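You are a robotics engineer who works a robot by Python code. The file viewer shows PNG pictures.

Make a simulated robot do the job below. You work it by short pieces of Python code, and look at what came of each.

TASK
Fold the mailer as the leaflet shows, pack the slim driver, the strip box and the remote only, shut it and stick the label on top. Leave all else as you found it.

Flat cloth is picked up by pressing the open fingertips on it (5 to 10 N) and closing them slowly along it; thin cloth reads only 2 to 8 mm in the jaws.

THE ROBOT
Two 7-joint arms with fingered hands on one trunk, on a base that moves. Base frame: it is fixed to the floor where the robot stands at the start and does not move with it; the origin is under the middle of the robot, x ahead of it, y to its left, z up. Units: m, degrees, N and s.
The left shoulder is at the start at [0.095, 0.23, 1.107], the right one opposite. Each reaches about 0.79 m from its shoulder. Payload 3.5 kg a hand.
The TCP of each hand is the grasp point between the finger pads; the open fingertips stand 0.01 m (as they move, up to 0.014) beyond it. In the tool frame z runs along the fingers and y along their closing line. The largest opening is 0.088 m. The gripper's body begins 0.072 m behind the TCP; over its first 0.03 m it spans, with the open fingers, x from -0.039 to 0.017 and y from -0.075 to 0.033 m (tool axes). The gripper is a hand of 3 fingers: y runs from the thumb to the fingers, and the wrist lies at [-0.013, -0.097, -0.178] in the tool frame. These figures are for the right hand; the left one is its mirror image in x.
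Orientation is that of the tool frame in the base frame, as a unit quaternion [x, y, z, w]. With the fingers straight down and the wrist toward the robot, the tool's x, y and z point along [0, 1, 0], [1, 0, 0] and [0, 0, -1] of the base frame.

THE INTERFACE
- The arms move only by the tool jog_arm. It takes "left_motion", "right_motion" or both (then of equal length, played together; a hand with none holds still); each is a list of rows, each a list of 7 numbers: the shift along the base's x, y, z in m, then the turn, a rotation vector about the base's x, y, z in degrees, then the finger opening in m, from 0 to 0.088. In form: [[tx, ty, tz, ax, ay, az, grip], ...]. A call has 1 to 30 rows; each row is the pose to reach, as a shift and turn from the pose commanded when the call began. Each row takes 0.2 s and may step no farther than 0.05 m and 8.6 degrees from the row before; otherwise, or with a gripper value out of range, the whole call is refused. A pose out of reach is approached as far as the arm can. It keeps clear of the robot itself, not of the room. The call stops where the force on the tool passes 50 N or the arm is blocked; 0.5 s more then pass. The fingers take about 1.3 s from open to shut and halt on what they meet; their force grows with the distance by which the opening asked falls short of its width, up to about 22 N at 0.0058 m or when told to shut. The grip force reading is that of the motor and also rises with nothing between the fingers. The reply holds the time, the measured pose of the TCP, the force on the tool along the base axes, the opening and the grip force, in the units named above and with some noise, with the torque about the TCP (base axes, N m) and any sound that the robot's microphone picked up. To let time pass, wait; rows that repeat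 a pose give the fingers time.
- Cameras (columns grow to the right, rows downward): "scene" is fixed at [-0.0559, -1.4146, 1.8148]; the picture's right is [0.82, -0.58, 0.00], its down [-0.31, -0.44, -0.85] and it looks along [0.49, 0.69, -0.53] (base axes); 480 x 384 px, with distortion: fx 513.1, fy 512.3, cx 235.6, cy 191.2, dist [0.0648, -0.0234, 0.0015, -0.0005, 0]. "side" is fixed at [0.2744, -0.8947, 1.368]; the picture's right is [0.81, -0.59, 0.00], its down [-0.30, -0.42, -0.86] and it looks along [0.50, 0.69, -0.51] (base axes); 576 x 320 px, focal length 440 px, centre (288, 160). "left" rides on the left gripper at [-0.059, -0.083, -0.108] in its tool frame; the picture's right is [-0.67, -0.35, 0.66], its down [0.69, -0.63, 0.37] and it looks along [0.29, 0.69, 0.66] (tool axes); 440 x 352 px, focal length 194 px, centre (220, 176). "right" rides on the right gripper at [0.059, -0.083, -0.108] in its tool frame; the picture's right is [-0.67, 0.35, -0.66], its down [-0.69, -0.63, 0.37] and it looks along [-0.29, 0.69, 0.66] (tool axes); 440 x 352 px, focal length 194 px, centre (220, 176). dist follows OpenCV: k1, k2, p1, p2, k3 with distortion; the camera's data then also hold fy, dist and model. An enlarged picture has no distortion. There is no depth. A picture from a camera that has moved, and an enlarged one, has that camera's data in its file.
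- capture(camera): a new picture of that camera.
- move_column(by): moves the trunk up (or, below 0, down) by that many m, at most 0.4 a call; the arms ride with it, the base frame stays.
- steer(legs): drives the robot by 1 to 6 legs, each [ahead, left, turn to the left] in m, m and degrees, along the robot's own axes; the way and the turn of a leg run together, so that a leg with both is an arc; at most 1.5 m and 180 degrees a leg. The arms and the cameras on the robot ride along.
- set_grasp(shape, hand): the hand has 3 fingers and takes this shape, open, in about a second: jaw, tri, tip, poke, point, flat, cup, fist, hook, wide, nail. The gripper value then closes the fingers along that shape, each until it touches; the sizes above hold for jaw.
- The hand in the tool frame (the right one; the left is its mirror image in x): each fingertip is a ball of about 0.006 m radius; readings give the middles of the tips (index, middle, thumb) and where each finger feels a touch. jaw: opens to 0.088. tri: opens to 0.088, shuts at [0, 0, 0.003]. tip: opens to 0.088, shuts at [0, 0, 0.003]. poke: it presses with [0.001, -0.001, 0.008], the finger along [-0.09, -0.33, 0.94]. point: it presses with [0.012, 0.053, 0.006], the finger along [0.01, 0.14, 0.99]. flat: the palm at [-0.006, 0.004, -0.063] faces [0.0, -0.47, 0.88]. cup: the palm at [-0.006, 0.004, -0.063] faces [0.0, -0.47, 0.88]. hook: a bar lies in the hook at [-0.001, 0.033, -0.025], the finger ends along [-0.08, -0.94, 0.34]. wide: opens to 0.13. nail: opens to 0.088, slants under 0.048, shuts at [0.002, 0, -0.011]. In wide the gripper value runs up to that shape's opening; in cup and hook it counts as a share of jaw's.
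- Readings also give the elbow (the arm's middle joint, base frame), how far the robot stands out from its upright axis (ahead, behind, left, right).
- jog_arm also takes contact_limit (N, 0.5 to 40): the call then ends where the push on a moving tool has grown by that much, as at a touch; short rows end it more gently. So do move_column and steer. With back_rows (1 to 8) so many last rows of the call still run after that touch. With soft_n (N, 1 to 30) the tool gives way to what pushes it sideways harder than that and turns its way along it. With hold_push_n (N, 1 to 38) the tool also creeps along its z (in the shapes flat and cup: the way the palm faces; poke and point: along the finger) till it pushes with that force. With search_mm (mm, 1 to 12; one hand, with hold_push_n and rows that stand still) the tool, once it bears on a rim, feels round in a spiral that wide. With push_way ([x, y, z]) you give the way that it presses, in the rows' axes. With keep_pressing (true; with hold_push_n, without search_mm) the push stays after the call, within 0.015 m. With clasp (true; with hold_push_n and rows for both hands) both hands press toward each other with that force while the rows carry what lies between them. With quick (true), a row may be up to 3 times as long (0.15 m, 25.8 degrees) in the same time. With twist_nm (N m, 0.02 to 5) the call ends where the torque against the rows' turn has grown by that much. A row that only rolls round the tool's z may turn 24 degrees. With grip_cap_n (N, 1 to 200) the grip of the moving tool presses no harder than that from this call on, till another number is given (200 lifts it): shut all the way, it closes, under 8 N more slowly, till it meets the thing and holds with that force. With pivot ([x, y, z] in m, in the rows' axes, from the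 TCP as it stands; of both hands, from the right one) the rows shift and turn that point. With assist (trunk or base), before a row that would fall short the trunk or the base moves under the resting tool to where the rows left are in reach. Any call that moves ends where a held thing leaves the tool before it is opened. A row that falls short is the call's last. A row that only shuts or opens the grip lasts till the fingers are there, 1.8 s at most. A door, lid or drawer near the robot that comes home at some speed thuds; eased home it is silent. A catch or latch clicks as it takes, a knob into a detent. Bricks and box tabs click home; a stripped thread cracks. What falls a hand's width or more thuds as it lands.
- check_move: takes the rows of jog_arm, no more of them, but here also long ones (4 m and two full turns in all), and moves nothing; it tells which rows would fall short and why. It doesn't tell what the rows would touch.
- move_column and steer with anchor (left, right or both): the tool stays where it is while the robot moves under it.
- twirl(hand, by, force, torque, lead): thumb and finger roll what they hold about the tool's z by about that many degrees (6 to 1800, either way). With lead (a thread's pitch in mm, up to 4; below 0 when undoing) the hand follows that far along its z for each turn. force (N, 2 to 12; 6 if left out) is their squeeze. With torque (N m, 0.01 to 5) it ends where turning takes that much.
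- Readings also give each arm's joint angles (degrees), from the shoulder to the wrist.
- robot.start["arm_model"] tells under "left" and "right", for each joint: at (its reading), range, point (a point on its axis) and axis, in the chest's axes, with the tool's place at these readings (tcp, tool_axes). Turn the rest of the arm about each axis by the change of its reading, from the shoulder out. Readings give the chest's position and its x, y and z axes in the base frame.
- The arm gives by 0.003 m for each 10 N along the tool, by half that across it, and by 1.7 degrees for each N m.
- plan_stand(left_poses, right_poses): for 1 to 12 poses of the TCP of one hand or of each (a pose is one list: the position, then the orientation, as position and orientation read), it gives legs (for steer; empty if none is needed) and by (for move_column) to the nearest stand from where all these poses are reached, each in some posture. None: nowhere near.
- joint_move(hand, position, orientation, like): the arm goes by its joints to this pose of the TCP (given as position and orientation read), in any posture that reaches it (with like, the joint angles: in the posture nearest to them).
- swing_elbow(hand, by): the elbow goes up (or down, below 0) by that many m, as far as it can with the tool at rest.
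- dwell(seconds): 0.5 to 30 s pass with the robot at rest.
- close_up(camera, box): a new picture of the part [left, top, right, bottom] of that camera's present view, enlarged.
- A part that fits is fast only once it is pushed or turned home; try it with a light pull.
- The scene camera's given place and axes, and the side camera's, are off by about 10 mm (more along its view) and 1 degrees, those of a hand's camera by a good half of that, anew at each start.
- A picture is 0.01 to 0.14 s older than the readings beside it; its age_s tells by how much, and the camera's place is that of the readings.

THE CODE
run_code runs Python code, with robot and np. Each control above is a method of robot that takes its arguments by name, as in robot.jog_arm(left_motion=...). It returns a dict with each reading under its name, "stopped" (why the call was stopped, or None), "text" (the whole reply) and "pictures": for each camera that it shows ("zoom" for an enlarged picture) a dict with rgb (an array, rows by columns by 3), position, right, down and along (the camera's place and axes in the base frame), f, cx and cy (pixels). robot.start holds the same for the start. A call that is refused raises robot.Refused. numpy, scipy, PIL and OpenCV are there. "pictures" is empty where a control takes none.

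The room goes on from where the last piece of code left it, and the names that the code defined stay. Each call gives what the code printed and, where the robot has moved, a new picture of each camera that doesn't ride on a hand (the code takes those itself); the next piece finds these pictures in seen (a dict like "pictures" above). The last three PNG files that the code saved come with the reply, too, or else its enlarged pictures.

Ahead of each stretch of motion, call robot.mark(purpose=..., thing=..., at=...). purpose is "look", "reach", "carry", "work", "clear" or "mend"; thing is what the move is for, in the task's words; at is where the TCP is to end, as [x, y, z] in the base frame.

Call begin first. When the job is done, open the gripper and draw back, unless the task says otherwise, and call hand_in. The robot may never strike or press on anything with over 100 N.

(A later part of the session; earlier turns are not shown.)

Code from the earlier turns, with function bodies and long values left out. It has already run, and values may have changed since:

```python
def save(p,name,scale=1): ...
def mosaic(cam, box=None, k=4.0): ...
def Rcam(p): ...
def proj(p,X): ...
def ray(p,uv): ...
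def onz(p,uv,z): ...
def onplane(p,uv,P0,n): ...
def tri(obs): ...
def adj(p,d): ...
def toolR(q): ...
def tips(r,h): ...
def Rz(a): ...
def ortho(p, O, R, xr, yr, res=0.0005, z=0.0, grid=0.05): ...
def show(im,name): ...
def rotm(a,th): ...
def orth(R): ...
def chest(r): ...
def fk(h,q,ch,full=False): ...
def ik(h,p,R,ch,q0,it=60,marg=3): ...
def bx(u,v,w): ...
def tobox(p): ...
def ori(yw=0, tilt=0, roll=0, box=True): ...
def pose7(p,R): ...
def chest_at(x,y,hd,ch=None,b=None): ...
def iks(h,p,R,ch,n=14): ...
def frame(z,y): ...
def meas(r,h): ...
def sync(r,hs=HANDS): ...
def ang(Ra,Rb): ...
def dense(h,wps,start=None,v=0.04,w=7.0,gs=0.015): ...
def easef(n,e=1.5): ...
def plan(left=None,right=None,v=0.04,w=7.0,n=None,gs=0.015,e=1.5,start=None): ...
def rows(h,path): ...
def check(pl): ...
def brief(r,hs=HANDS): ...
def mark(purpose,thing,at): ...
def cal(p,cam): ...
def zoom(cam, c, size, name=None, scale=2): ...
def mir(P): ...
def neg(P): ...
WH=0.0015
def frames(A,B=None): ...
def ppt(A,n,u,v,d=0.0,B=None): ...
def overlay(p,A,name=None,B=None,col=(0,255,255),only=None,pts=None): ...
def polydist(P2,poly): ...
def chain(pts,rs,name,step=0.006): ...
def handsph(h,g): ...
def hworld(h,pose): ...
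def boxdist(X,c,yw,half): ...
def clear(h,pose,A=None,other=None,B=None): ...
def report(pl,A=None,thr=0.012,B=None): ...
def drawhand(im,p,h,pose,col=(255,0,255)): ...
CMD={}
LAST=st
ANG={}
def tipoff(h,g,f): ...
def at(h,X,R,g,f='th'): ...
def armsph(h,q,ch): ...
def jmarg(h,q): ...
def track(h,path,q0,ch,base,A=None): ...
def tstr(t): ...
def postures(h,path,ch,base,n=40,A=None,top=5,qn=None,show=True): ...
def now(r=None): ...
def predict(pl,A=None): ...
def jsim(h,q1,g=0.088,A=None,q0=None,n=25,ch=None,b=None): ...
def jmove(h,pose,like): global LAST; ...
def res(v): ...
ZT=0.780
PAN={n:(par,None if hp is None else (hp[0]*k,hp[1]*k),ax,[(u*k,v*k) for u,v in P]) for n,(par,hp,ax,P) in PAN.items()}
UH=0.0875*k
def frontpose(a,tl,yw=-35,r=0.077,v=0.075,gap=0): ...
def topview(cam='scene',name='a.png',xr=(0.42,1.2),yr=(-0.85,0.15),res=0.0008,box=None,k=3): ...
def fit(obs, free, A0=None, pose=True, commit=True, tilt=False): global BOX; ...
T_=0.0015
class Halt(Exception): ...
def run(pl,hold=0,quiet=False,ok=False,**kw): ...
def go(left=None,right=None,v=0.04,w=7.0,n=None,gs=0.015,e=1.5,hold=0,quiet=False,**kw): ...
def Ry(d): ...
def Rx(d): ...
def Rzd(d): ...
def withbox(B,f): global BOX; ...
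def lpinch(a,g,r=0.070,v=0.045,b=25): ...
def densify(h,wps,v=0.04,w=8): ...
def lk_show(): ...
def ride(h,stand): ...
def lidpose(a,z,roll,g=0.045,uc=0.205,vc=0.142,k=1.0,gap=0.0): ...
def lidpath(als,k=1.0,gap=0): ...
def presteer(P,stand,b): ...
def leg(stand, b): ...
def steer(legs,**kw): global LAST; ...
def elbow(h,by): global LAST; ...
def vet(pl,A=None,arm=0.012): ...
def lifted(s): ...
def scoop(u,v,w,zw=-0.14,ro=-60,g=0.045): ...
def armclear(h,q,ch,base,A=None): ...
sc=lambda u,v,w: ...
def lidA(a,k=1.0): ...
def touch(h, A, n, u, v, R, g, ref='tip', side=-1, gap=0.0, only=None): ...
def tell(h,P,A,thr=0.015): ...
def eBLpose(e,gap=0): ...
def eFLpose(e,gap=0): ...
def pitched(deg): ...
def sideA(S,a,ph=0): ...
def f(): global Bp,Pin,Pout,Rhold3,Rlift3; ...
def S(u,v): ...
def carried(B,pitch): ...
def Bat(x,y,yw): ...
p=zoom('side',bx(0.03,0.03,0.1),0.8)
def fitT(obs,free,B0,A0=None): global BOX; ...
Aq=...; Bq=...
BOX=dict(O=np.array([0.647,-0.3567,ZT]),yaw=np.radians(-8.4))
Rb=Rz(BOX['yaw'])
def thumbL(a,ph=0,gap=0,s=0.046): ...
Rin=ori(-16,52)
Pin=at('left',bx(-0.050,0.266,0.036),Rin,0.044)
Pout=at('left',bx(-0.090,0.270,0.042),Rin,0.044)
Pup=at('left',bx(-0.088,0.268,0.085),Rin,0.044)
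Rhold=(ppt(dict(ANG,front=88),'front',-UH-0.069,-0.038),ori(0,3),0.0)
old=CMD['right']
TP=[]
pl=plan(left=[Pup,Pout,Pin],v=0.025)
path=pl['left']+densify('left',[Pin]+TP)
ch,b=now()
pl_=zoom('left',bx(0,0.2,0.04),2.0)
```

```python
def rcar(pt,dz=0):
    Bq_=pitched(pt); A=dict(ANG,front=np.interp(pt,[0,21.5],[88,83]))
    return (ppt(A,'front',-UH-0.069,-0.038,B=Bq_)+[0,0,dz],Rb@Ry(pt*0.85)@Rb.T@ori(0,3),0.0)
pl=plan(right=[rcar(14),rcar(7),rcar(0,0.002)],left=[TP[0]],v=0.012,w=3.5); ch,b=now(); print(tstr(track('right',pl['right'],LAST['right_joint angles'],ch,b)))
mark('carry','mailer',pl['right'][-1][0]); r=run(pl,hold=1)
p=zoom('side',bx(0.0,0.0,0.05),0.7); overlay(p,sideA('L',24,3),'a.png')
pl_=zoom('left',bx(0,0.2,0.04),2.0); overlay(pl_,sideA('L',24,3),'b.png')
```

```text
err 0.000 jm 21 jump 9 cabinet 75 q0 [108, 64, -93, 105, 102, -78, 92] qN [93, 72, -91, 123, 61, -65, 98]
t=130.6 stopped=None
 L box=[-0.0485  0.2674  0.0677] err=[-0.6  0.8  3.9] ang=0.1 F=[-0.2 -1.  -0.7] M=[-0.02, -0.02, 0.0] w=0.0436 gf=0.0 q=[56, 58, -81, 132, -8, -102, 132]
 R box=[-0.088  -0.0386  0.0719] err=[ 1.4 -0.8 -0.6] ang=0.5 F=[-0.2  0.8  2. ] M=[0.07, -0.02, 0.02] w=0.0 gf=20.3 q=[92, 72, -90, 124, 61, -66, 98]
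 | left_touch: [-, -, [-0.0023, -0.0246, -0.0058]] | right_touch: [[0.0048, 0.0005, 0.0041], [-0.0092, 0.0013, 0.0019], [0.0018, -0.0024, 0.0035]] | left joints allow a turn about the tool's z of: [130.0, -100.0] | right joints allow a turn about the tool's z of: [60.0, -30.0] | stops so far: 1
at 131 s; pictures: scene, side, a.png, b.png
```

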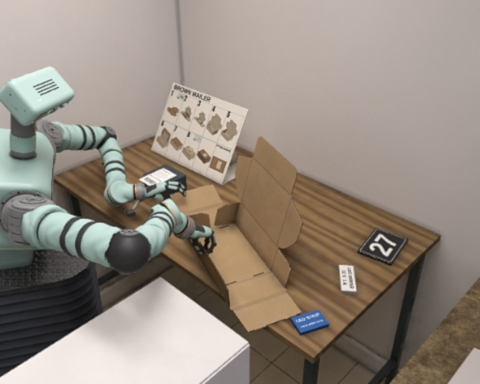

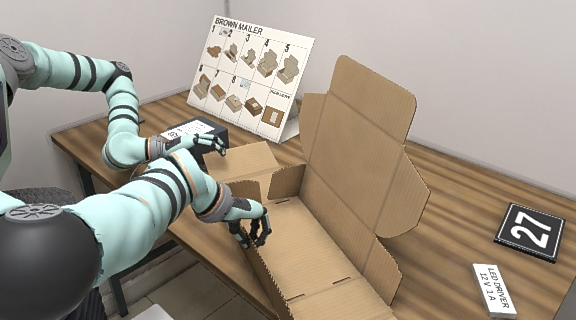

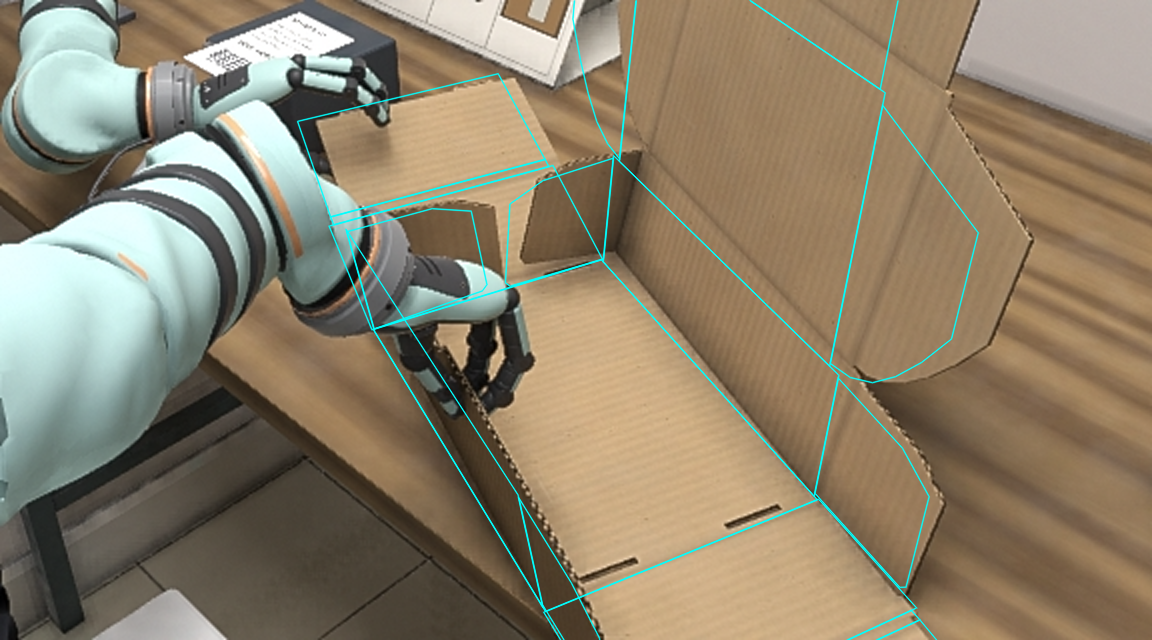

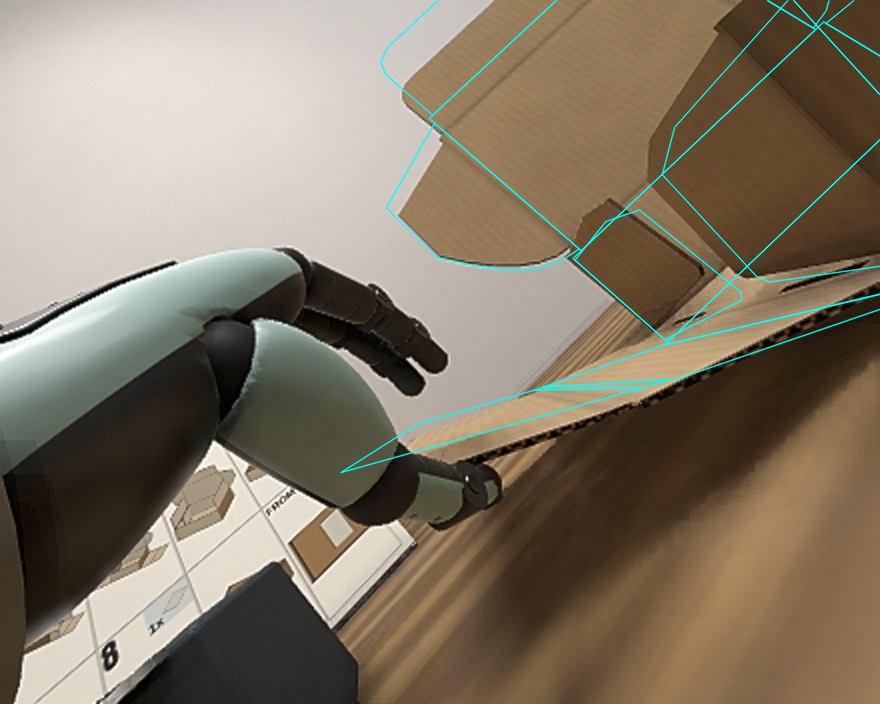

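```python
mark('work','mailer',CMD['right'][0])
r=go(right=[CMD['right']],n=5,hold_push_n=12,keep_pressing=True)
p=zoom('side',bx(0.0,0.0,0.07),0.7,'a.png')
pl_=zoom('left',bx(0,0.2,0.04),2.0,'b.png')
```

```text
t=132.0 stopped=None
 L box=[-0.0489  0.2678  0.0678] err=[-0.9  1.3  4. ] ang=0.3 F=[ 0.2 -0.1 -2. ] M=[-0.01, -0.02, 0.0] w=0.0439 gf=0.0 q=[56, 58, -81, 132, -8, -102, 132]
 R box=[-0.0875 -0.0366  0.0695] err=[ 2.2  1.1 -3. ] ang=0.6 F=[-0.2  1.2 10.9] M=[-0.01, 0.0, 0.0] w=0.0 gf=20.7 q=[92, 71, -90, 124, 60, -66, 98]
 | left_mean force: [-0.03, -0.05, -0.91] | left_touch: [-, -, [-0.001, -0.0264, -0.0051]] | right_mean force: [-0.19, 1.58, 8.11] | right_still pressing with: 12 | right_touch: [[0.0058, 0.0, 0.0043], [-0.0095, 0.0021, 0.0023], [0.0004, -0.0019, 0.0021]] | right joints allow a turn about the tool's z of: [60.0, -30.0] | stops so far: 1
at 132 s; pictures: scene, side, a.png, b.png
```

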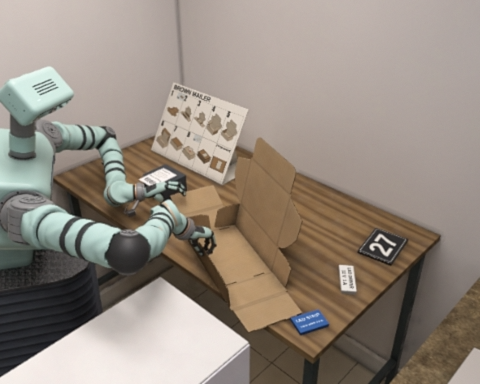

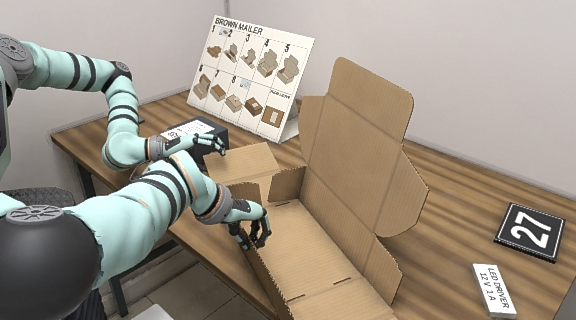

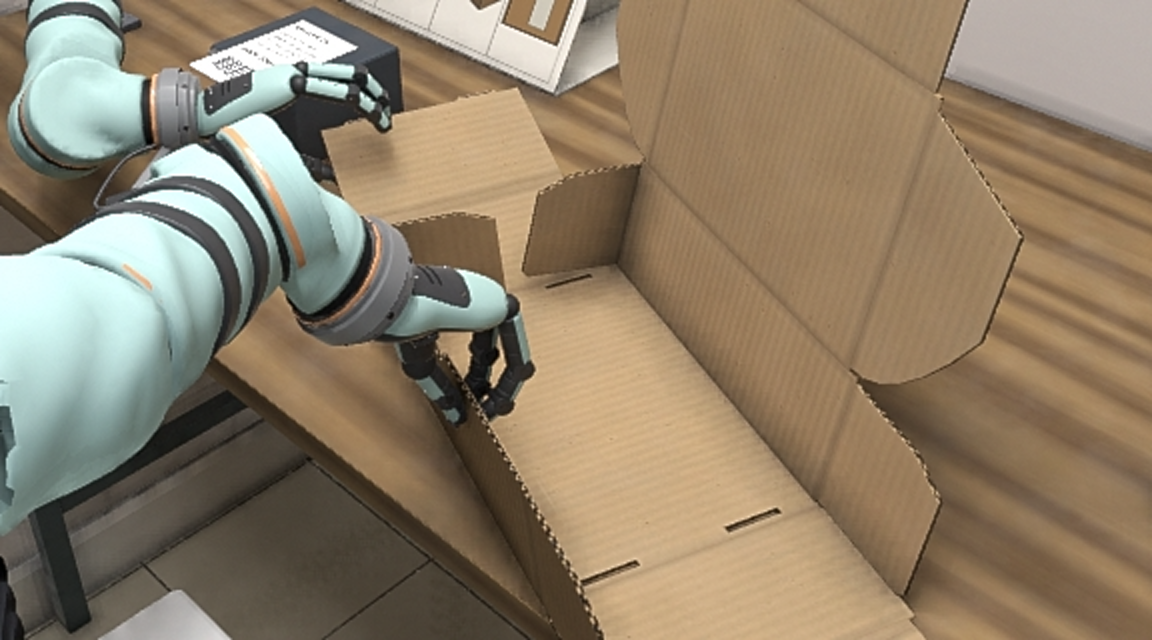

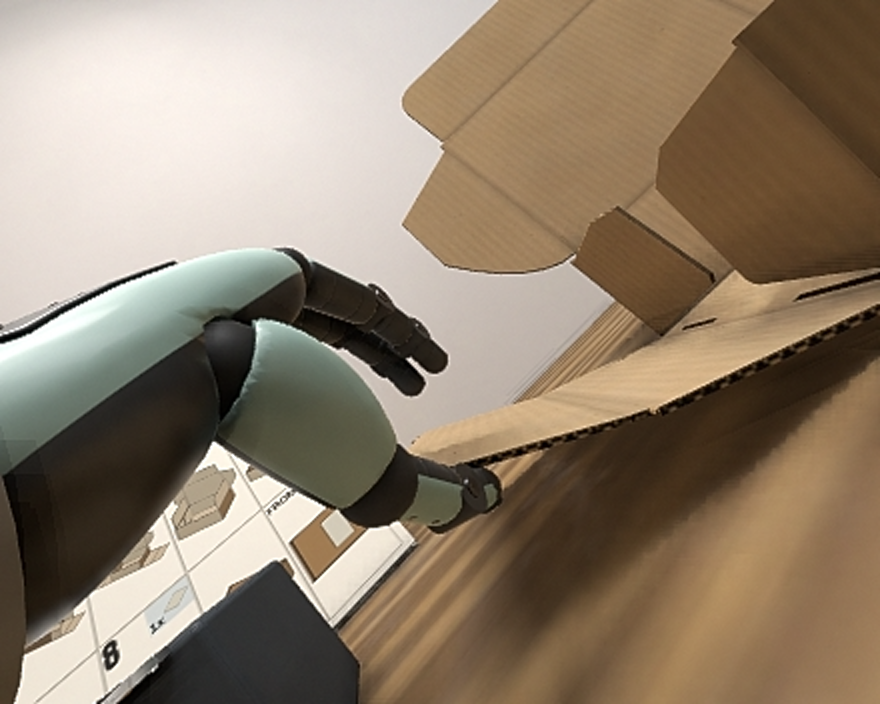

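```python
ANG.update(back=77,front=88,oL=20,sL=2,iL=2)
Aq,Bq=fitT([(p,'base',0.089,-0.132,T_,(818,501)),(p,'base',0.089,0.132,T_,(618,264)),(p,'base',0.046,-0.127,T_,(752,519)),(p,'base',-0.046,-0.127,T_,(606,573)),(p,'base',0.046,0.127,T_,(569,281)),(p,'lid',0.1777,-0.1245,T_,(851,371)),(p,'lid',0.1777,0.1245,T_,(644,160)),(p,'dR',0.311,-0.2014,0,(1021,237)),(p,'eBR',0.158,-0.213,0,(940,500)),(p,'iL',-0.081,0.315,T_,(322,129)),(p,'iL',0.081,0.315,T_,(517,88)),(p,'lid',0.346,-0.1225,0,(942,99)),(p,'eBL',0.158,0.213,0,(539,192)),(p,'eFL',-0.158,0.213,0,(496,219)),
(pl_,'dL',0.311,0.2014,0,(403,225)),(pl_,'dL',0.25,0.2014,0,(446,265)),(pl_,'lid',0.346,0.1225,0,(441,148)),(pl_,'oL',-0.0885,0.2225,0,(660,412)),(pl_,'eFL',-0.158,0.213,0,(656,187)),(pl_,'eFL',-0.174,0.131,0,(735,43)),(pl_,'eBL',0.158,0.213,0,(617,207))],['front','back','lid','oL','sL','eBL','eFL'],BOX)
overlay(p,Aq,'a.png',B=Bq); overlay(pl_,Aq,'b.png',B=Bq)
Rd,td=frames(Aq,Bq)['iL']; print((tips(LAST,'left')-td)@Rd)
```

```text
O [ 0.6509 -0.3591  0.7819] yaw -10.5 {'front': np.float64(85.8), 'back': np.float64(78.0), 'lid': np.float64(-0.2), 'oL': np.float64(16.6), 'sL': np.float64(6.8), 'eBL': np.float64(96.3), 'eFL': np.float64(97.7)} tilt [0.0596 0.5805 0.0019] res mm [0.5 1.3 0.8 1.8 1.1 1.  1.1 1.  1.  0.9 0.2 0.6 0.2 1.7 1.1 1.3 2.  0.3 1.5 1.1 0.6]
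[[-0.0462  0.2827  0.0376]
 [-0.0422  0.2956  0.0316]
 [-0.0792  0.2781 -0.0093]]
at 132 s; pictures: a.png, b.png
```

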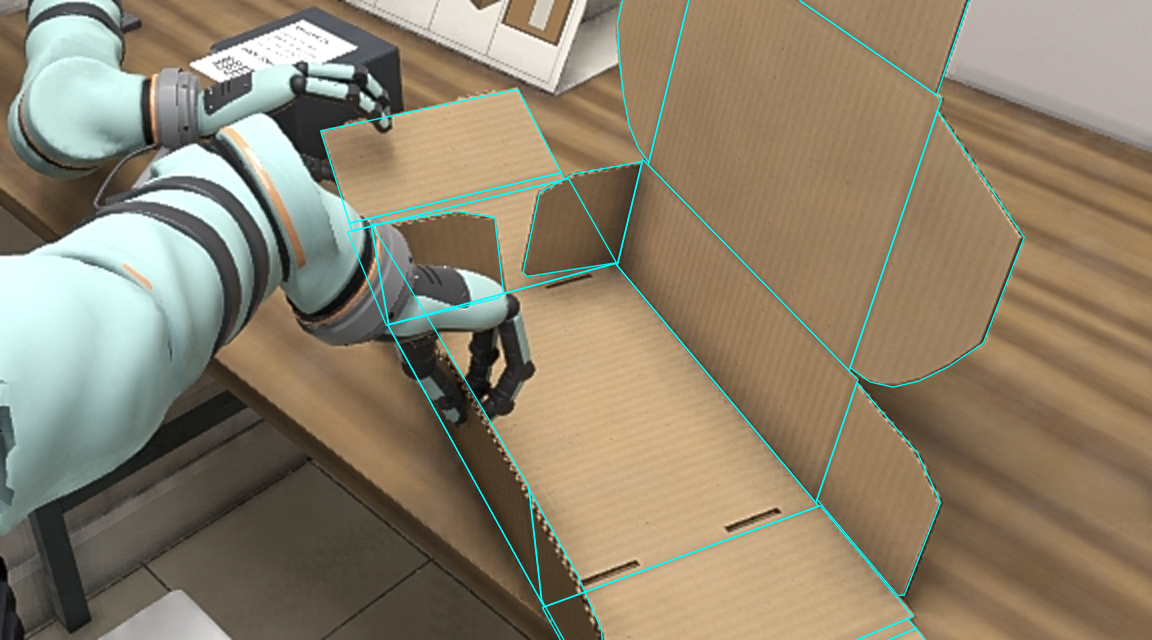

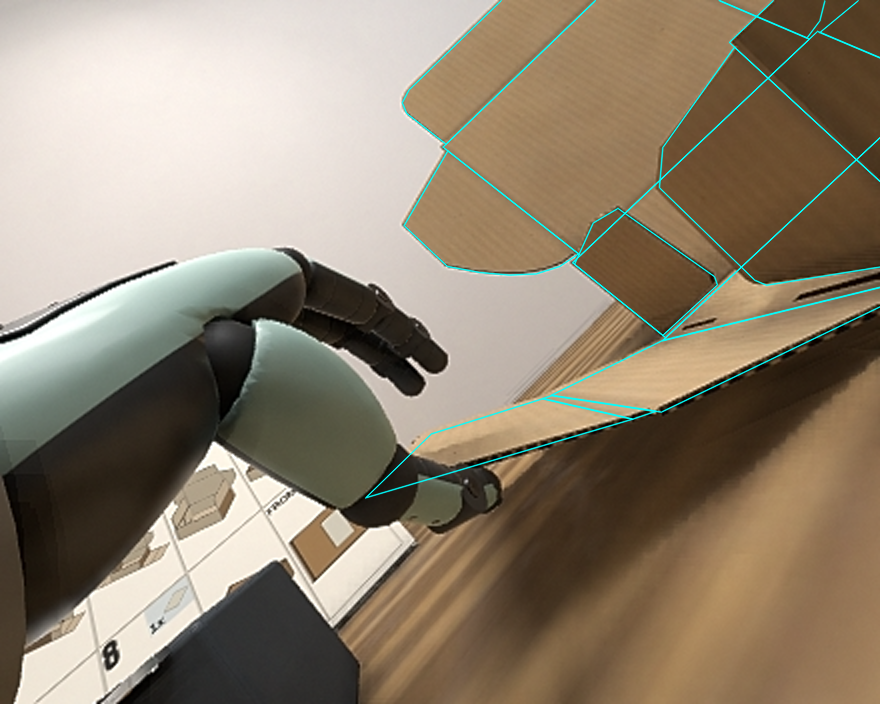

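```python
BOX=dict(O=np.array([0.651,-0.359,ZT]),yaw=np.radians(-10.5)); Rb=Rz(BOX['yaw']); ANG.update(front=86,back=78,lid=0,eBL=96,eFL=97)
r=go(right=[CMD['right']],n=3,hold_push_n=18,keep_pressing=True,quiet=True); print(r['right_force'],tobox(r['right_position']))
sq=[(24,6),(35,8),(50,8),(62,8),(75,8),(88,8)]
pl=plan(left=[thumbL(a,ph)[0] for a,ph in sq],v=0.016,w=6); vet(pl,[sideA('L',a,8) for a in np.linspace(22,88,len(pl['left']))])
mark('work','mailer left side wall',pl['left'][-1][0]); r=run(pl)
p=zoom('side',bx(0.0,0.03,0.1),0.6); overlay(p,sideA('L',88,8),'a.png')
pl_=zoom('left',bx(0,0.2,0.04),2.0); overlay(pl_,sideA('L',88,8),'b.png')
```

```text
[-1.4, 1.1, 18.1] [-0.0906 -0.0379  0.0681]
left 14 rows: iL -5mm(th,row12)
left err 0.000 jm 11 jump 9 table 45 printer 54 column 75 mailer 60 q0 [58, 59, -82, 129, -9, -96, 133] qN [107, 59, -101, 110, 1, -7, 103]
every row is in reach
t=136.8 stopped=None
 L box=[-0.0565  0.1154  0.1638] err=[-1.   1.8  3.6] ang=0.2 F=[-0.1  0.3  0.1] M=[0.01, 0.0, 0.02] w=0.0481 gf=0.1 q=[108, 60, -101, 112, 4, -8, 100]
 R box=[-0.0903 -0.0379  0.0679] err=[-0.1  0.2  5.2] ang=0.8 F=[-1.   1.7 17.5] M=[0.03, -0.02, -0.02] w=0.0 gf=19.9 q=[91, 71, -89, 123, 60, -66, 98]
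 | left_touch: [-, -, [-0.0018, -0.027, 0.0047]] | right_still pressing with: 18 | right_touch: [[0.0046, 0.0009, 0.0037], [-0.0091, 0.0002, 0.0026], [0.0006, -0.003, 0.0022]] | left joints allow a turn about the tool's z of: [290.0, -90.0] | stops so far: 1
at 137 s; pictures: scene, side, a.png, b.png
```

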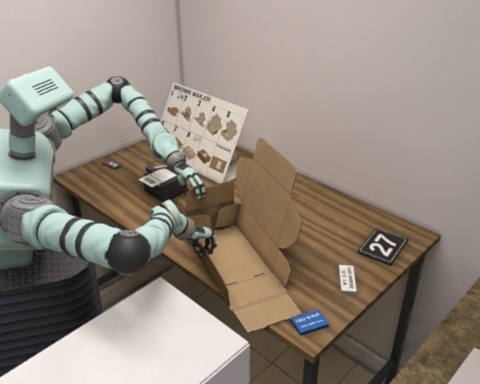

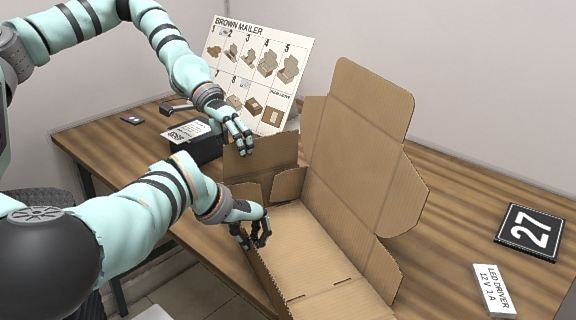

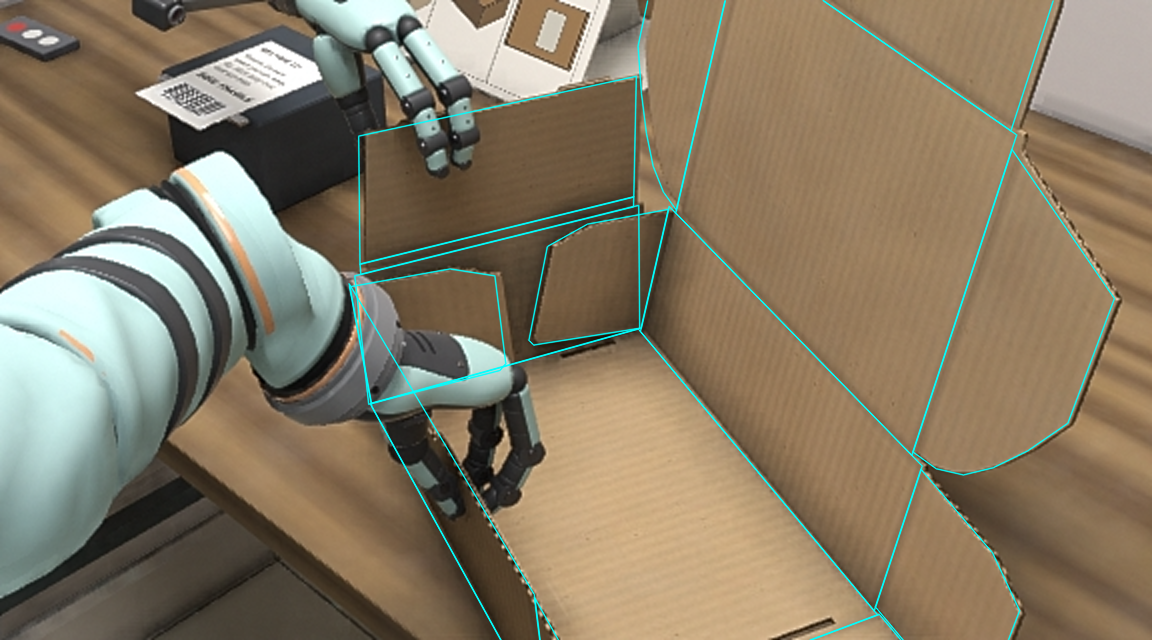

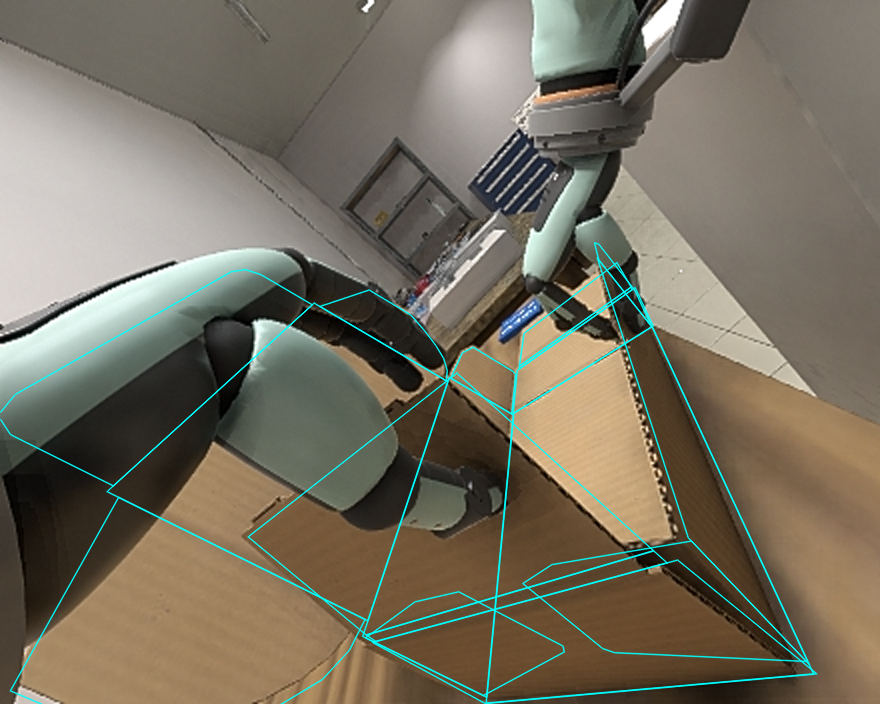

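```python
BOX['O']=BOX['O']+Rb@[0.002,0,0]
sq=[(90,15),(90,30),(90,45),(90,60),(90,75),(90,92)]
pl=plan(left=[thumbL(a,ph)[0] for a,ph in sq],v=0.011,w=6); vet(pl,[sideA('L',90,x) for x in np.linspace(12,92,len(pl['left']))])
mark('work','mailer left side wall',pl['left'][-1][0]); r=run(pl,hold=2)
p=zoom('side',bx(0.0,0.06,0.07),0.4); overlay(p,sideA('L',90,92),'a.png')
pl_=zoom('left',bx(0,0.2,0.04),2.0); overlay(pl_,sideA('L',90,92),'b.png')
pr=zoom('right',bx(0,0.1,0.07),2.0); overlay(pr,sideA('L',90,92),'c.png')
```

```text
left 9 rows: iL -3mm(th,row7)
left err 0.000 jm 31 jump 3  q0 [109, 58, -102, 109, 4, -6, 100] qN [119, 39, -116, 93, 10, 0, 104]
every row is in reach
t=139.5 stopped=None
 L box=[-0.0441  0.0542  0.1168] err=[-1.9  0.9  4.9] ang=0.1 F=[-0.5  1.   3.4] M=[0.12, 0.06, 0.03] w=0.0483 gf=0.0 q=[120, 39, -117, 94, 11, -1, 103]
 R box=[-0.0931 -0.038   0.0677] err=[-0.9  0.2  5. ] ang=0.8 F=[-1.5  1.6 18. ] M=[0.04, -0.06, 0.0] w=0.0 gf=19.6 q=[91, 71, -89, 123, 60, -66, 98]
 | left_mean force: [-0.47, 1.8, 4.24] | left_touch: [-, -, [-0.0027, -0.0328, 0.0106]] | right_mean force: [-0.97, 1.22, 17.74] | right_still pressing with: 18 | right_touch: [[0.0047, 0.0009, 0.0043], [-0.0091, -0.0009, 0.0019], [0.001, -0.0024, 0.0012]] | left joints allow a turn about the tool's z of: [110.0, -130.0] | stops so far: 1
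at 140 s; pictures: scene, side, a.png, b.png, c.png
```

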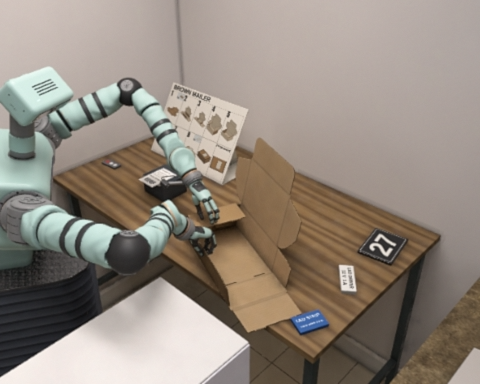

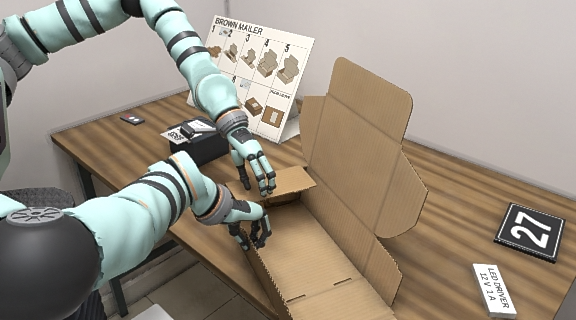

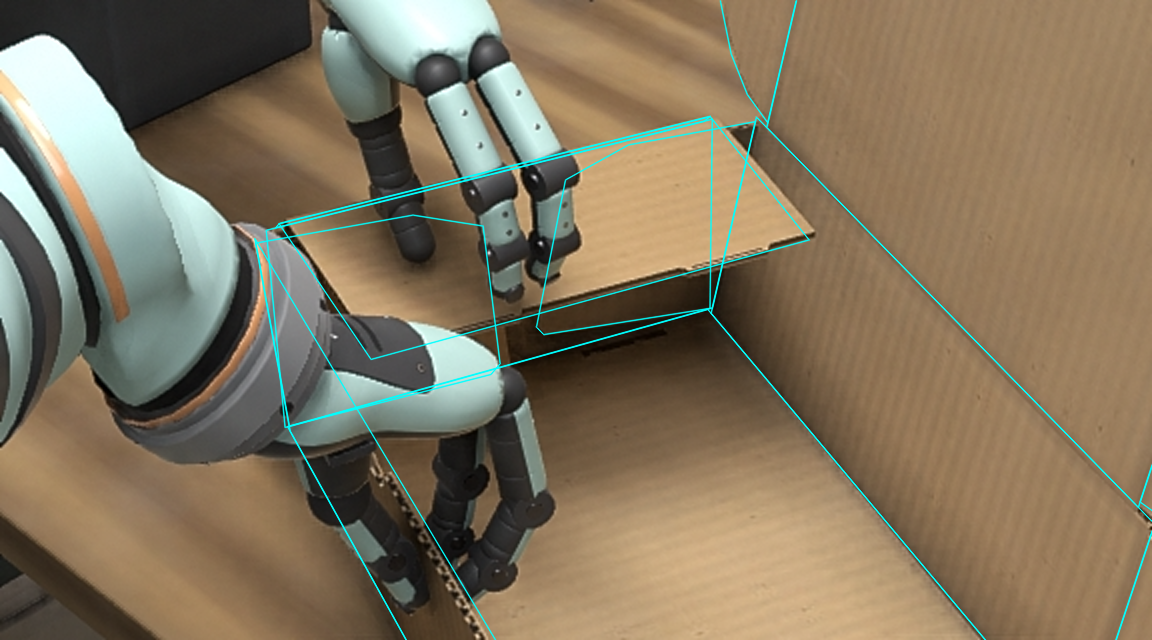

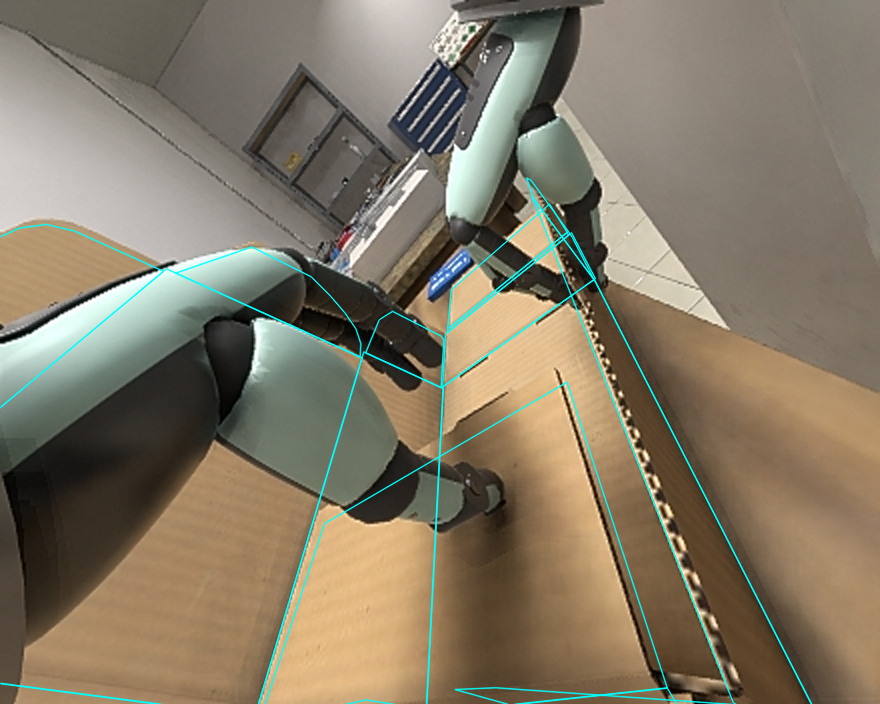

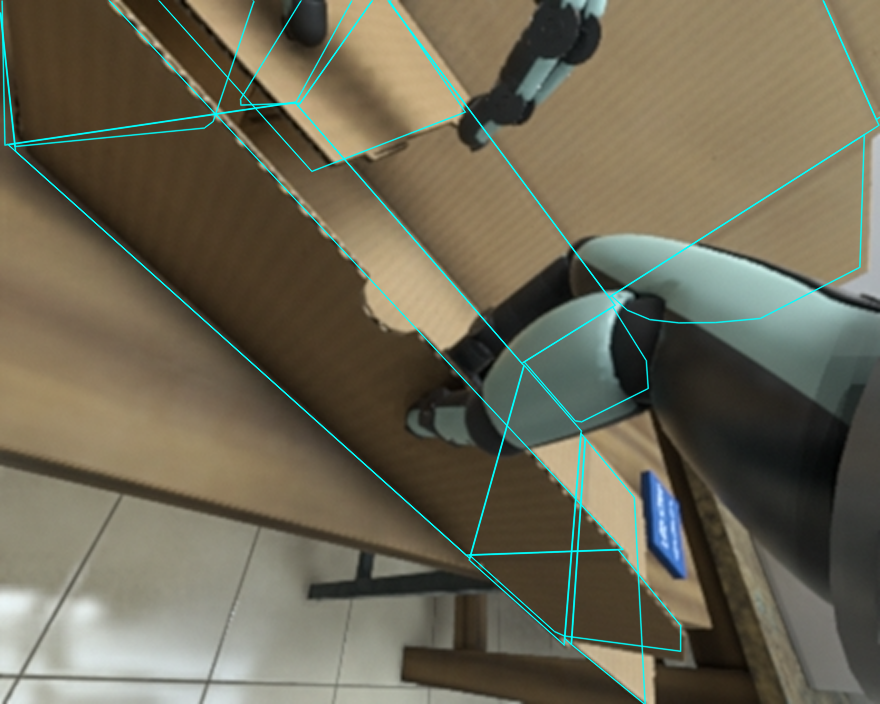

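```python
BOX['O']=BOX['O']+Rb@[0.002,0,0]
th=tips(LAST,'left')[2]; off=CMD['left'][0]-np.array(LAST['left_position']); print(tobox(th),off)
def adjL(P): return (P[0]+off*[1,1,0.75],P[1],P[2])
def thfix(yw,tl,g): return adjL(at('left',th,ori(yw,tl),g,'th'))
H1=[thfix(-78,16,0.026),thfix(-80,6,0.012),thfix(-82,-2,0.010)]
fi=H1[-1][0]-off*[1,1,0.75]+H1[-1][1]@((tipoff('left',0.01,'ix')+tipoff('left',0.01,'mi'))/2); print('fingers',tobox(fi))
def fifix(X,yw,tl,g): return adjL(at('left',X,ori(yw,tl),g,'fi'))
H2=[fifix(fi-[0,0,0.001],-84,-12,0.012),fifix(fi-[0,0,0.001],-87,-9,0.045),fifix(fi-[0,0,0.001],-88,-6,0.08)]
for P in H1+H2:
    Q=(P[0]-off,P[1],P[2]); print(tobox(Q[0]),'th',tobox(Q[0]+Q[1]@tipoff('left',Q[2],'th')),'ix',tobox(Q[0]+Q[1]@tipoff('left',Q[2],'ix')),{k:(round(d*1000),str(n)) for k,(d,n) in clear('left',Q,sideA('L',90,87),CMD['right']).items() if d<0.03})
pl=plan(left=H1+H2,v=0.01,w=4.5,gs=0.008); vet(pl,sideA('L',90,87))
```

```text
[-0.0525  0.0815  0.105 ] [ 0.0019 -0.0009 -0.0049]
fingers [-0.0473  0.0592  0.104 ]
[-0.0487  0.0637  0.1139] th [-0.0525  0.0815  0.1062] ix [-0.0497  0.0443  0.1165] {'iL': (1, 'th')}
[-0.0503  0.0692  0.1102] th [-0.0525  0.0815  0.1062] ix [-0.0531  0.0564  0.1086] {'iL': (1, 'th')}
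[-0.0508  0.0697  0.1085] th [-0.0525  0.0815  0.1062] ix [-0.0543  0.0583  0.1053] {'iL': (-1, 'mi')}
[-0.0505  0.07    0.1096] th [-0.0519  0.0831  0.1096] ix [-0.0543  0.0586  0.1043] {'iL': (-2, 'mi')}
[-0.0508  0.0866  0.1113] th [-0.0523  0.1155  0.1139] ix [-0.0543  0.0591  0.1045] {'eFL': (21, 'th'), 'oL': (22, 'th'), 'sL': (16, 'th'), 'iL': (-2, 'mi')}
[-0.0509  0.1042  0.1115] th [-0.0525  0.1501  0.1152] ix [-0.0543  0.0594  0.1047] {'eFL': (29, 'th'), 'oL': (23, 'th'), 'sL': (22, 'th'), 'iL': (-2, 'mi')}
left 19 rows: sL 7mm(th,row15), iL -7mm(mi,row16)
left err 0.000 jm 3 jump 6 chest 40 q0 [119, 38, -116, 92, 11, 1, 102] qN [135, 25, -139, 82, 2, 33, 102]
every row is in reach
at 140 s; pictures: scene, side
```

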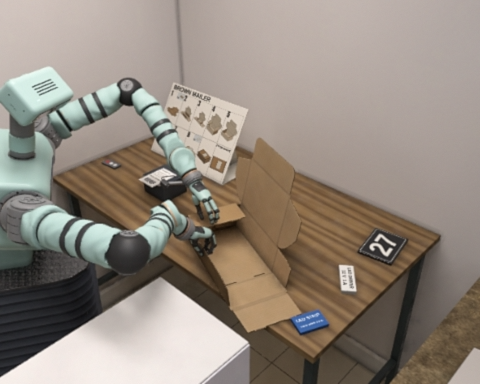

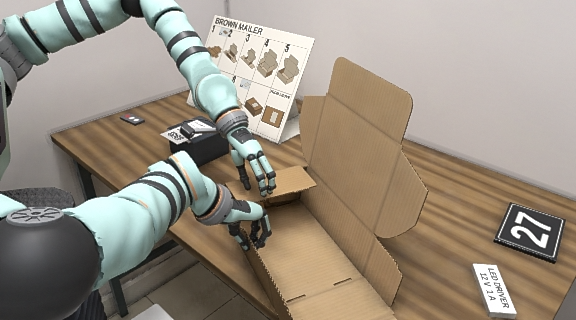

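```python
def rollpose(h,ph,s,uc,yw,tl,sq=0.0,gth=0.0):
    # fingertips on the inner wall at fold ph, thumb on the outer face of the outer wall
    Sd='L' if h=='left' else 'R'; sg=1 if h=='left' else -1; A=sideA(Sd,90,ph); R=ori(yw,tl)
    X=ppt(A,'i'+Sd,uc,sg*(0.2284+s),-0.0076); best=None
    for g in np.arange(0.0,0.083,0.0005):
        P=at(h,X,R,g,'fi'); vt=sg*tobox(P[0]+R@tipoff(h,g,'th'))[1]
        if best is None or abs(vt-0.1408-gth)<best[0]: best=(abs(vt-0.1408-gth),P)
    P=best[1]; return (P[0],P[1],max(0,P[2]-sq)),A
RL_=[]
for ph in (95,105,115,130,145,160,170,180):
    P,A=rollpose('left',ph,np.interp(ph,[90,180],[0.068,0.056]),-0.047,-88,np.interp(ph,[90,130],[-5,0]),gth=np.interp(ph,[90,110],[0.008,0]))
    RL_.append(P); print(ph,tobox(P[0]),round(P[2],4),{k:(round(d*1000),str(n)) for k,(d,n) in clear('left',P,A,CMD['right']).items() if d<0.012})
path=pl['left']+densify('left',[H2[-1]]+RL_,0.02); ch,b=now(); t=track('left',path,LAST['left_joint angles'],ch,b,sideA('L',90,180)); print(tstr(t)); print(check({'left':path}))
postures('left',[CMD['left']]+path,ch,b,n=60,top=8,A=sideA('L',90,180))
print(LAST['left_elbow'])
```

```text
95 [-0.0505  0.1031  0.1018] 0.075 {'oL': (12, 'th'), 'sL': (12, 'th'), 'iL': (0, 'mi')}
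105 [-0.0504  0.1019  0.0888] 0.069 {'eFL': (9, 'th'), 'oL': (1, 'th'), 'sL': (1, 'th'), 'iL': (0, 'mi')}
115 [-0.0503  0.1028  0.0767] 0.0635 {'eFL': (5, 'th'), 'oL': (-3, 'th'), 'sL': (-3, 'th'), 'iL': (0, 'mi')}
130 [-0.0502  0.1072  0.0607] 0.055 {'eFL': (3, 'th'), 'oL': (-5, 'th'), 'sL': (-5, 'th'), 'iL': (0, 'mi')}
145 [-0.0499  0.1128  0.049 ] 0.043 {'eFL': (4, 'th'), 'oL': (-4, 'th'), 'sL': (-4, 'th'), 'iL': (0, 'mi')}
160 [-0.0497  0.1195  0.041 ] 0.029 {'eFL': (6, 'th'), 'oL': (-2, 'th'), 'sL': (-2, 'th'), 'iL': (0, 'mi')}
170 [-0.0495  0.1245  0.0379] 0.0195 {'eFL': (8, 'th'), 'oL': (0, 'th'), 'sL': (2, 'th'), 'iL': (0, 'mi')}
180 [-0.0494  0.1294  0.0365] 0.0095 {'eFL': (-2, 'mi'), 'oL': (0, 'th'), 'sL': (5, 'th'), 'iL': (0, 'mi')}
err 0.000 jm 3 jump 6 chest 40 mailer 54 q0 [119, 38, -116, 92, 11, 1, 102] qN [122, 33, -132, 87, 3, 21, 93]
every row is in reach
left fingertips at the last pose, as now bent (base frame): [[0.62, -0.252, 0.817], [0.633, -0.254, 0.817], [0.634, -0.193, 0.817]]
   53 err 0.000 jm 50 jump 4 mailer 54 q0 [77, 36, -57, 92, 83, -51, 17] qN [76, 39, -61, 87, 103, -66, -3] elbow [0.58 0.13 1.  ]
   53 err 0.000 jm 40 jump 5 mailer 54 q0 [97, 42, -85, 93, 86, -26, 20] qN [91, 43, -85, 87, 114, -46, -11] elbow [0.6  0.13 1.1 ]
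   52 err 0.000 jm 45 jump 4 printer 38 mailer 54 q0 [67, 27, -41, 92, 80, -66, 14] qN [67, 32, -45, 86, 97, -81, -1] elbow [0.56 0.11 0.94]
   40 err 0.000 jm 31 jump 4 table 40 printer 17 mailer 54 q0 [58, 8, -19, 91, 73, -89, 8] qN [56, 15, -21, 86, 88, -106, 0] elbow [0.5  0.06 0.88]
   32 err 0.000 jm 21 jump 6 chest 68 mailer 54 q0 [119, 38, -116, 92, -27, 0, 140] qN [114, 38, -120, 87, -35, 23, 123] elbow [0.58 0.08 1.19]
   31 err 0.000 jm 8 jump 4 printer 57 mailer 54 q0 [72, 31, -49, 92, -130, 59, 164] qN [73, 37, -57, 87, -117, 69, 139] elbow [0.57 0.12 0.97]
   29 err 0.000 jm 15 jump 4 table 60 printer 24 mailer 54 q0 [61, 16, -27, 91, -149, 80, 145] qN [62, 26, -36, 86, -140, 90, 127] elbow [0.53 0.09 0.9 ]
   22 err 0.000 jm 3 jump 16 chest 41 mailer 54 q0 [130, 30, -133, 92, -78, -17, -147] qN [122, 32, -134, 86, -161, -21, -80] elbow [0.55 0.04 1.23]
[0.5775, 0.0844, 1.1924]
at 140 s; pictures: scene, side
```

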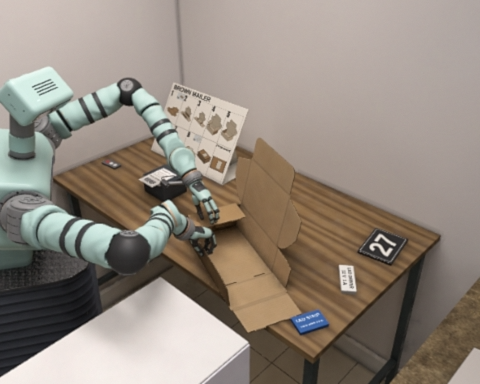

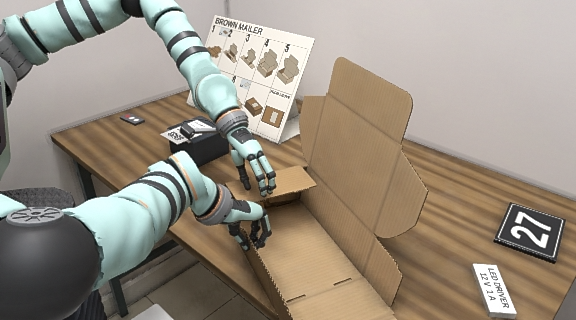

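```python
mark('work','mailer left side wall',H2[-1][0])
r=go(left=H1+H2[:1],v=0.01,w=4.5,gs=0.008,hold=1)
print(r['left_fingertips'],tobox(tips(r,'left')))
p=zoom('side',bx(-0.02,0.08,0.09),0.3); overlay(p,sideA('L',90,88),'a.png')
```

```text
t=142.1 stopped=None
 L box=[-0.0484  0.0692  0.1094] err=[-0.  -0.3  4.7] ang=0.5 F=[0.  1.1 1.2] M=[-0.04, -0.01, -0.01] w=0.0122 gf=0.0 q=[138, 16, -142, 74, -2, 38, 114]
 R box=[-0.0946 -0.0387  0.0685] err=[-0.5 -0.5  5.8] ang=0.8 F=[-1.4  1.7 17.1] M=[0.02, -0.01, 0.01] w=0.0 gf=19.6 q=[91, 71, -89, 123, 60, -66, 98]
 | left_touch: [[-0.0084, 0.012, 0.0104], -, -] | right_still pressing with: 18 | right_touch: [[0.0056, 0.0005, 0.0045], [-0.009, 0.0004, 0.0023], [0.0001, -0.0019, 0.0017]] | left joints allow a turn about the tool's z of: [50.0, -10.0] | stops so far: 1
[[-0.0041, 0.0113, 0.0032], [0.0089, 0.0123, 0.0033], [0.0003, -0.0126, 0.0021]] [[-0.0514  0.0584  0.1039]
 [-0.0383  0.0588  0.1037]
 [-0.0495  0.0819  0.1099]]
at 142 s; pictures: scene, side, a.png
```

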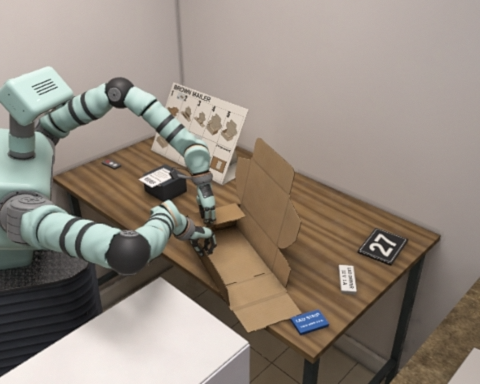

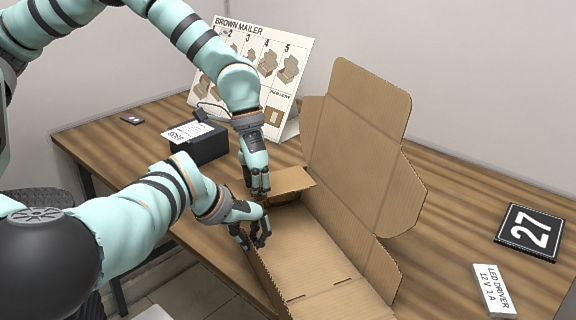

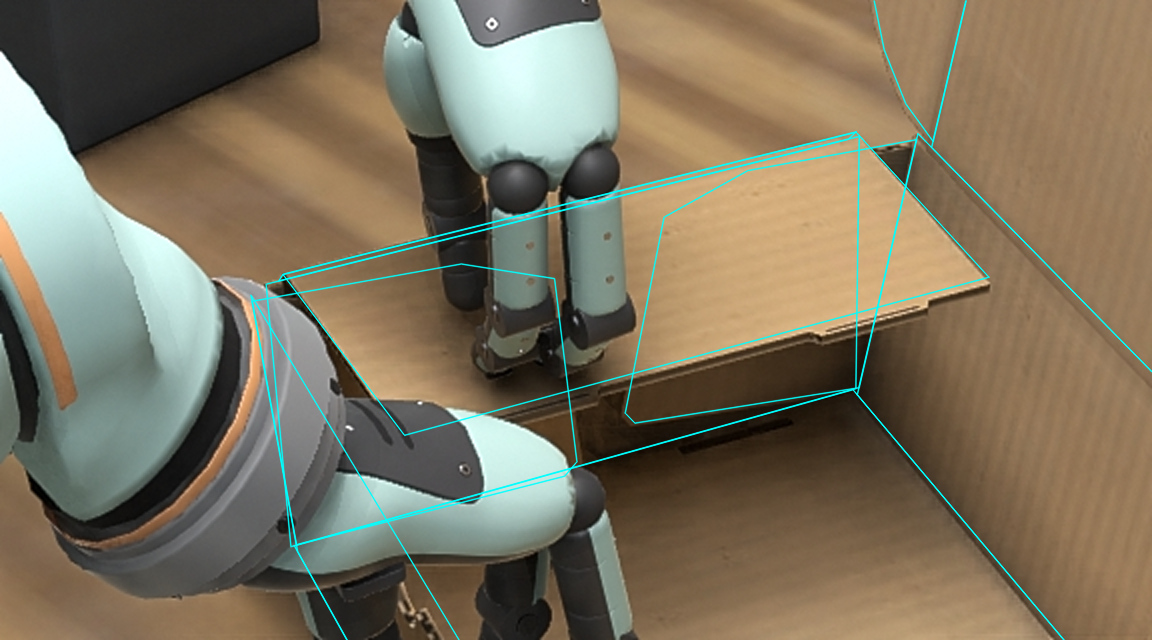

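```python
def rollpose(h,ph,s,uc,yw,tl,gth=0.0,sq=0.0):
    Sd='L' if h=='left' else 'R'; sg=1 if h=='left' else -1; A=sideA(Sd,90,ph); R=ori(yw,tl)
    X=ppt(A,'i'+Sd,uc,sg*(0.2284+s),-0.0076); Ro,to=frames(A)['o'+Sd]
    for g in np.arange(0.082,-0.0001,-0.0005):
        P=at(h,X,R,g,'fi'); C,r_,nm=hworld(h,P); m=nm=='th'; Y=(C[m]-to)@Ro
        d=np.hypot(polydist(Y[:,:2],[(u,v+sg*0.004*(abs(v)>0.2)) for u,v in PAN['o'+Sd][3]]),Y[:,2]-WH)-r_[m]-0.0015
        low=Y[np.argmin(np.abs(Y[:,1])),2]
        if d.min()<=gth or low>-0.0063+WH-0.0015-gth: break
    return (P[0],P[1],max(0,g-sq)),A
off=CMD['left'][0]-np.array(LAST['left_position']); off=np.array([0.001,0,-0.0045/0.75])
def RLp(ph,gth=0,sq=0): return rollpose('left',ph,np.interp(ph,[90,180],[0.067,0.056]),-0.045,-88,np.interp(ph,[90,130],[-5,0]),gth,sq)[0]
for ph in (97,107,118,130,145,160,170,180): P=RLp(ph,np.interp(ph,[95,112],[0.008,0])); print(ph,tobox(P[0]),round(P[2],4))
wp=H2[1:]+[adjL(RLp(ph,np.interp(ph,[95,112],[0.008,0]))) for ph in (97,107,118,130)]
pl=plan(left=wp,v=0.009,w=4.5,gs=0.009); vet(pl,sideA('L',90,130))
mark('work','mailer left side wall',wp[-1][0]); r=run(pl,hold=1,grip_cap_n=200)
print(r['left_fingertips'],tobox(tips(r,'left')))
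p=zoom('side',bx(-0.0,0.09,0.06),0.3); overlay(p,sideA('L',90,130),'a.png')
pl_=zoom('left',bx(0,0.2,0.04),2.0); overlay(pl_,sideA('L',90,130),'b.png')
```

```text
97 [-0.0485  0.1042  0.0993] 0.075
107 [-0.0484  0.1042  0.0866] 0.071
118 [-0.0484  0.1073  0.0736] 0.0685
130 [-0.0483  0.1121  0.061 ] 0.064
145 [-0.0481  0.1177  0.0493] 0.0525
160 [-0.0478  0.122   0.0412] 0.034
170 [-0.0475  0.1245  0.038 ] 0.0195
180 [-0.0474  0.1294  0.0365] 0.0095
left 14 rows: eFL 8mm(th,row13), oL -0mm(th,row13), sL -0mm(th,row13), iL -4mm(mi,row13)
left err 0.000 jm 5 jump 2 chest 46 mailer 65 q0 [136, 16, -142, 74, -2, 38, 113] qN [123, 32, -131, 85, -1, 23, 99]
every row is in reach
t=145.3 stopped=None
 L box=[-0.0495  0.1094  0.0704] err=[-2.7 -2.4 13.9] ang=2.0 F=[ 1.1 -2.8 22.6] M=[-0.99, 0.09, 0.01] w=0.0672 gf=0.1 q=[124, 35, -128, 88, -6, 21, 104]
 R box=[-0.0954 -0.0404  0.0684] err=[-1.6 -2.1  5.7] ang=0.9 F=[ 0.6  2.4 18.4] M=[0.01, -0.04, -0.02] w=0.0 gf=19.7 q=[91, 71, -89, 123, 60, -66, 98]
 | left_touch: [[-0.0058, 0.041, 0.0053], [0.0111, 0.0469, 0.0091], -] | right_still pressing with: 18 | right_touch: [[0.0048, 0.0012, 0.0035], [-0.0094, 0.0019, 0.0025], [0.0002, -0.0012, 0.0028]] | left joints allow a turn about the tool's z of: [80.0, -60.0] | stops so far: 1
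[[-0.0031, 0.0414, 0.002], [0.0098, 0.046, 0.0029], [0.0003, -0.0389, 0.003]] [[-0.051   0.0679  0.0697]
 [-0.0379  0.0638  0.0692]
 [-0.0507  0.1482  0.0661]]
at 145 s; pictures: scene, side, a.png, b.png
```

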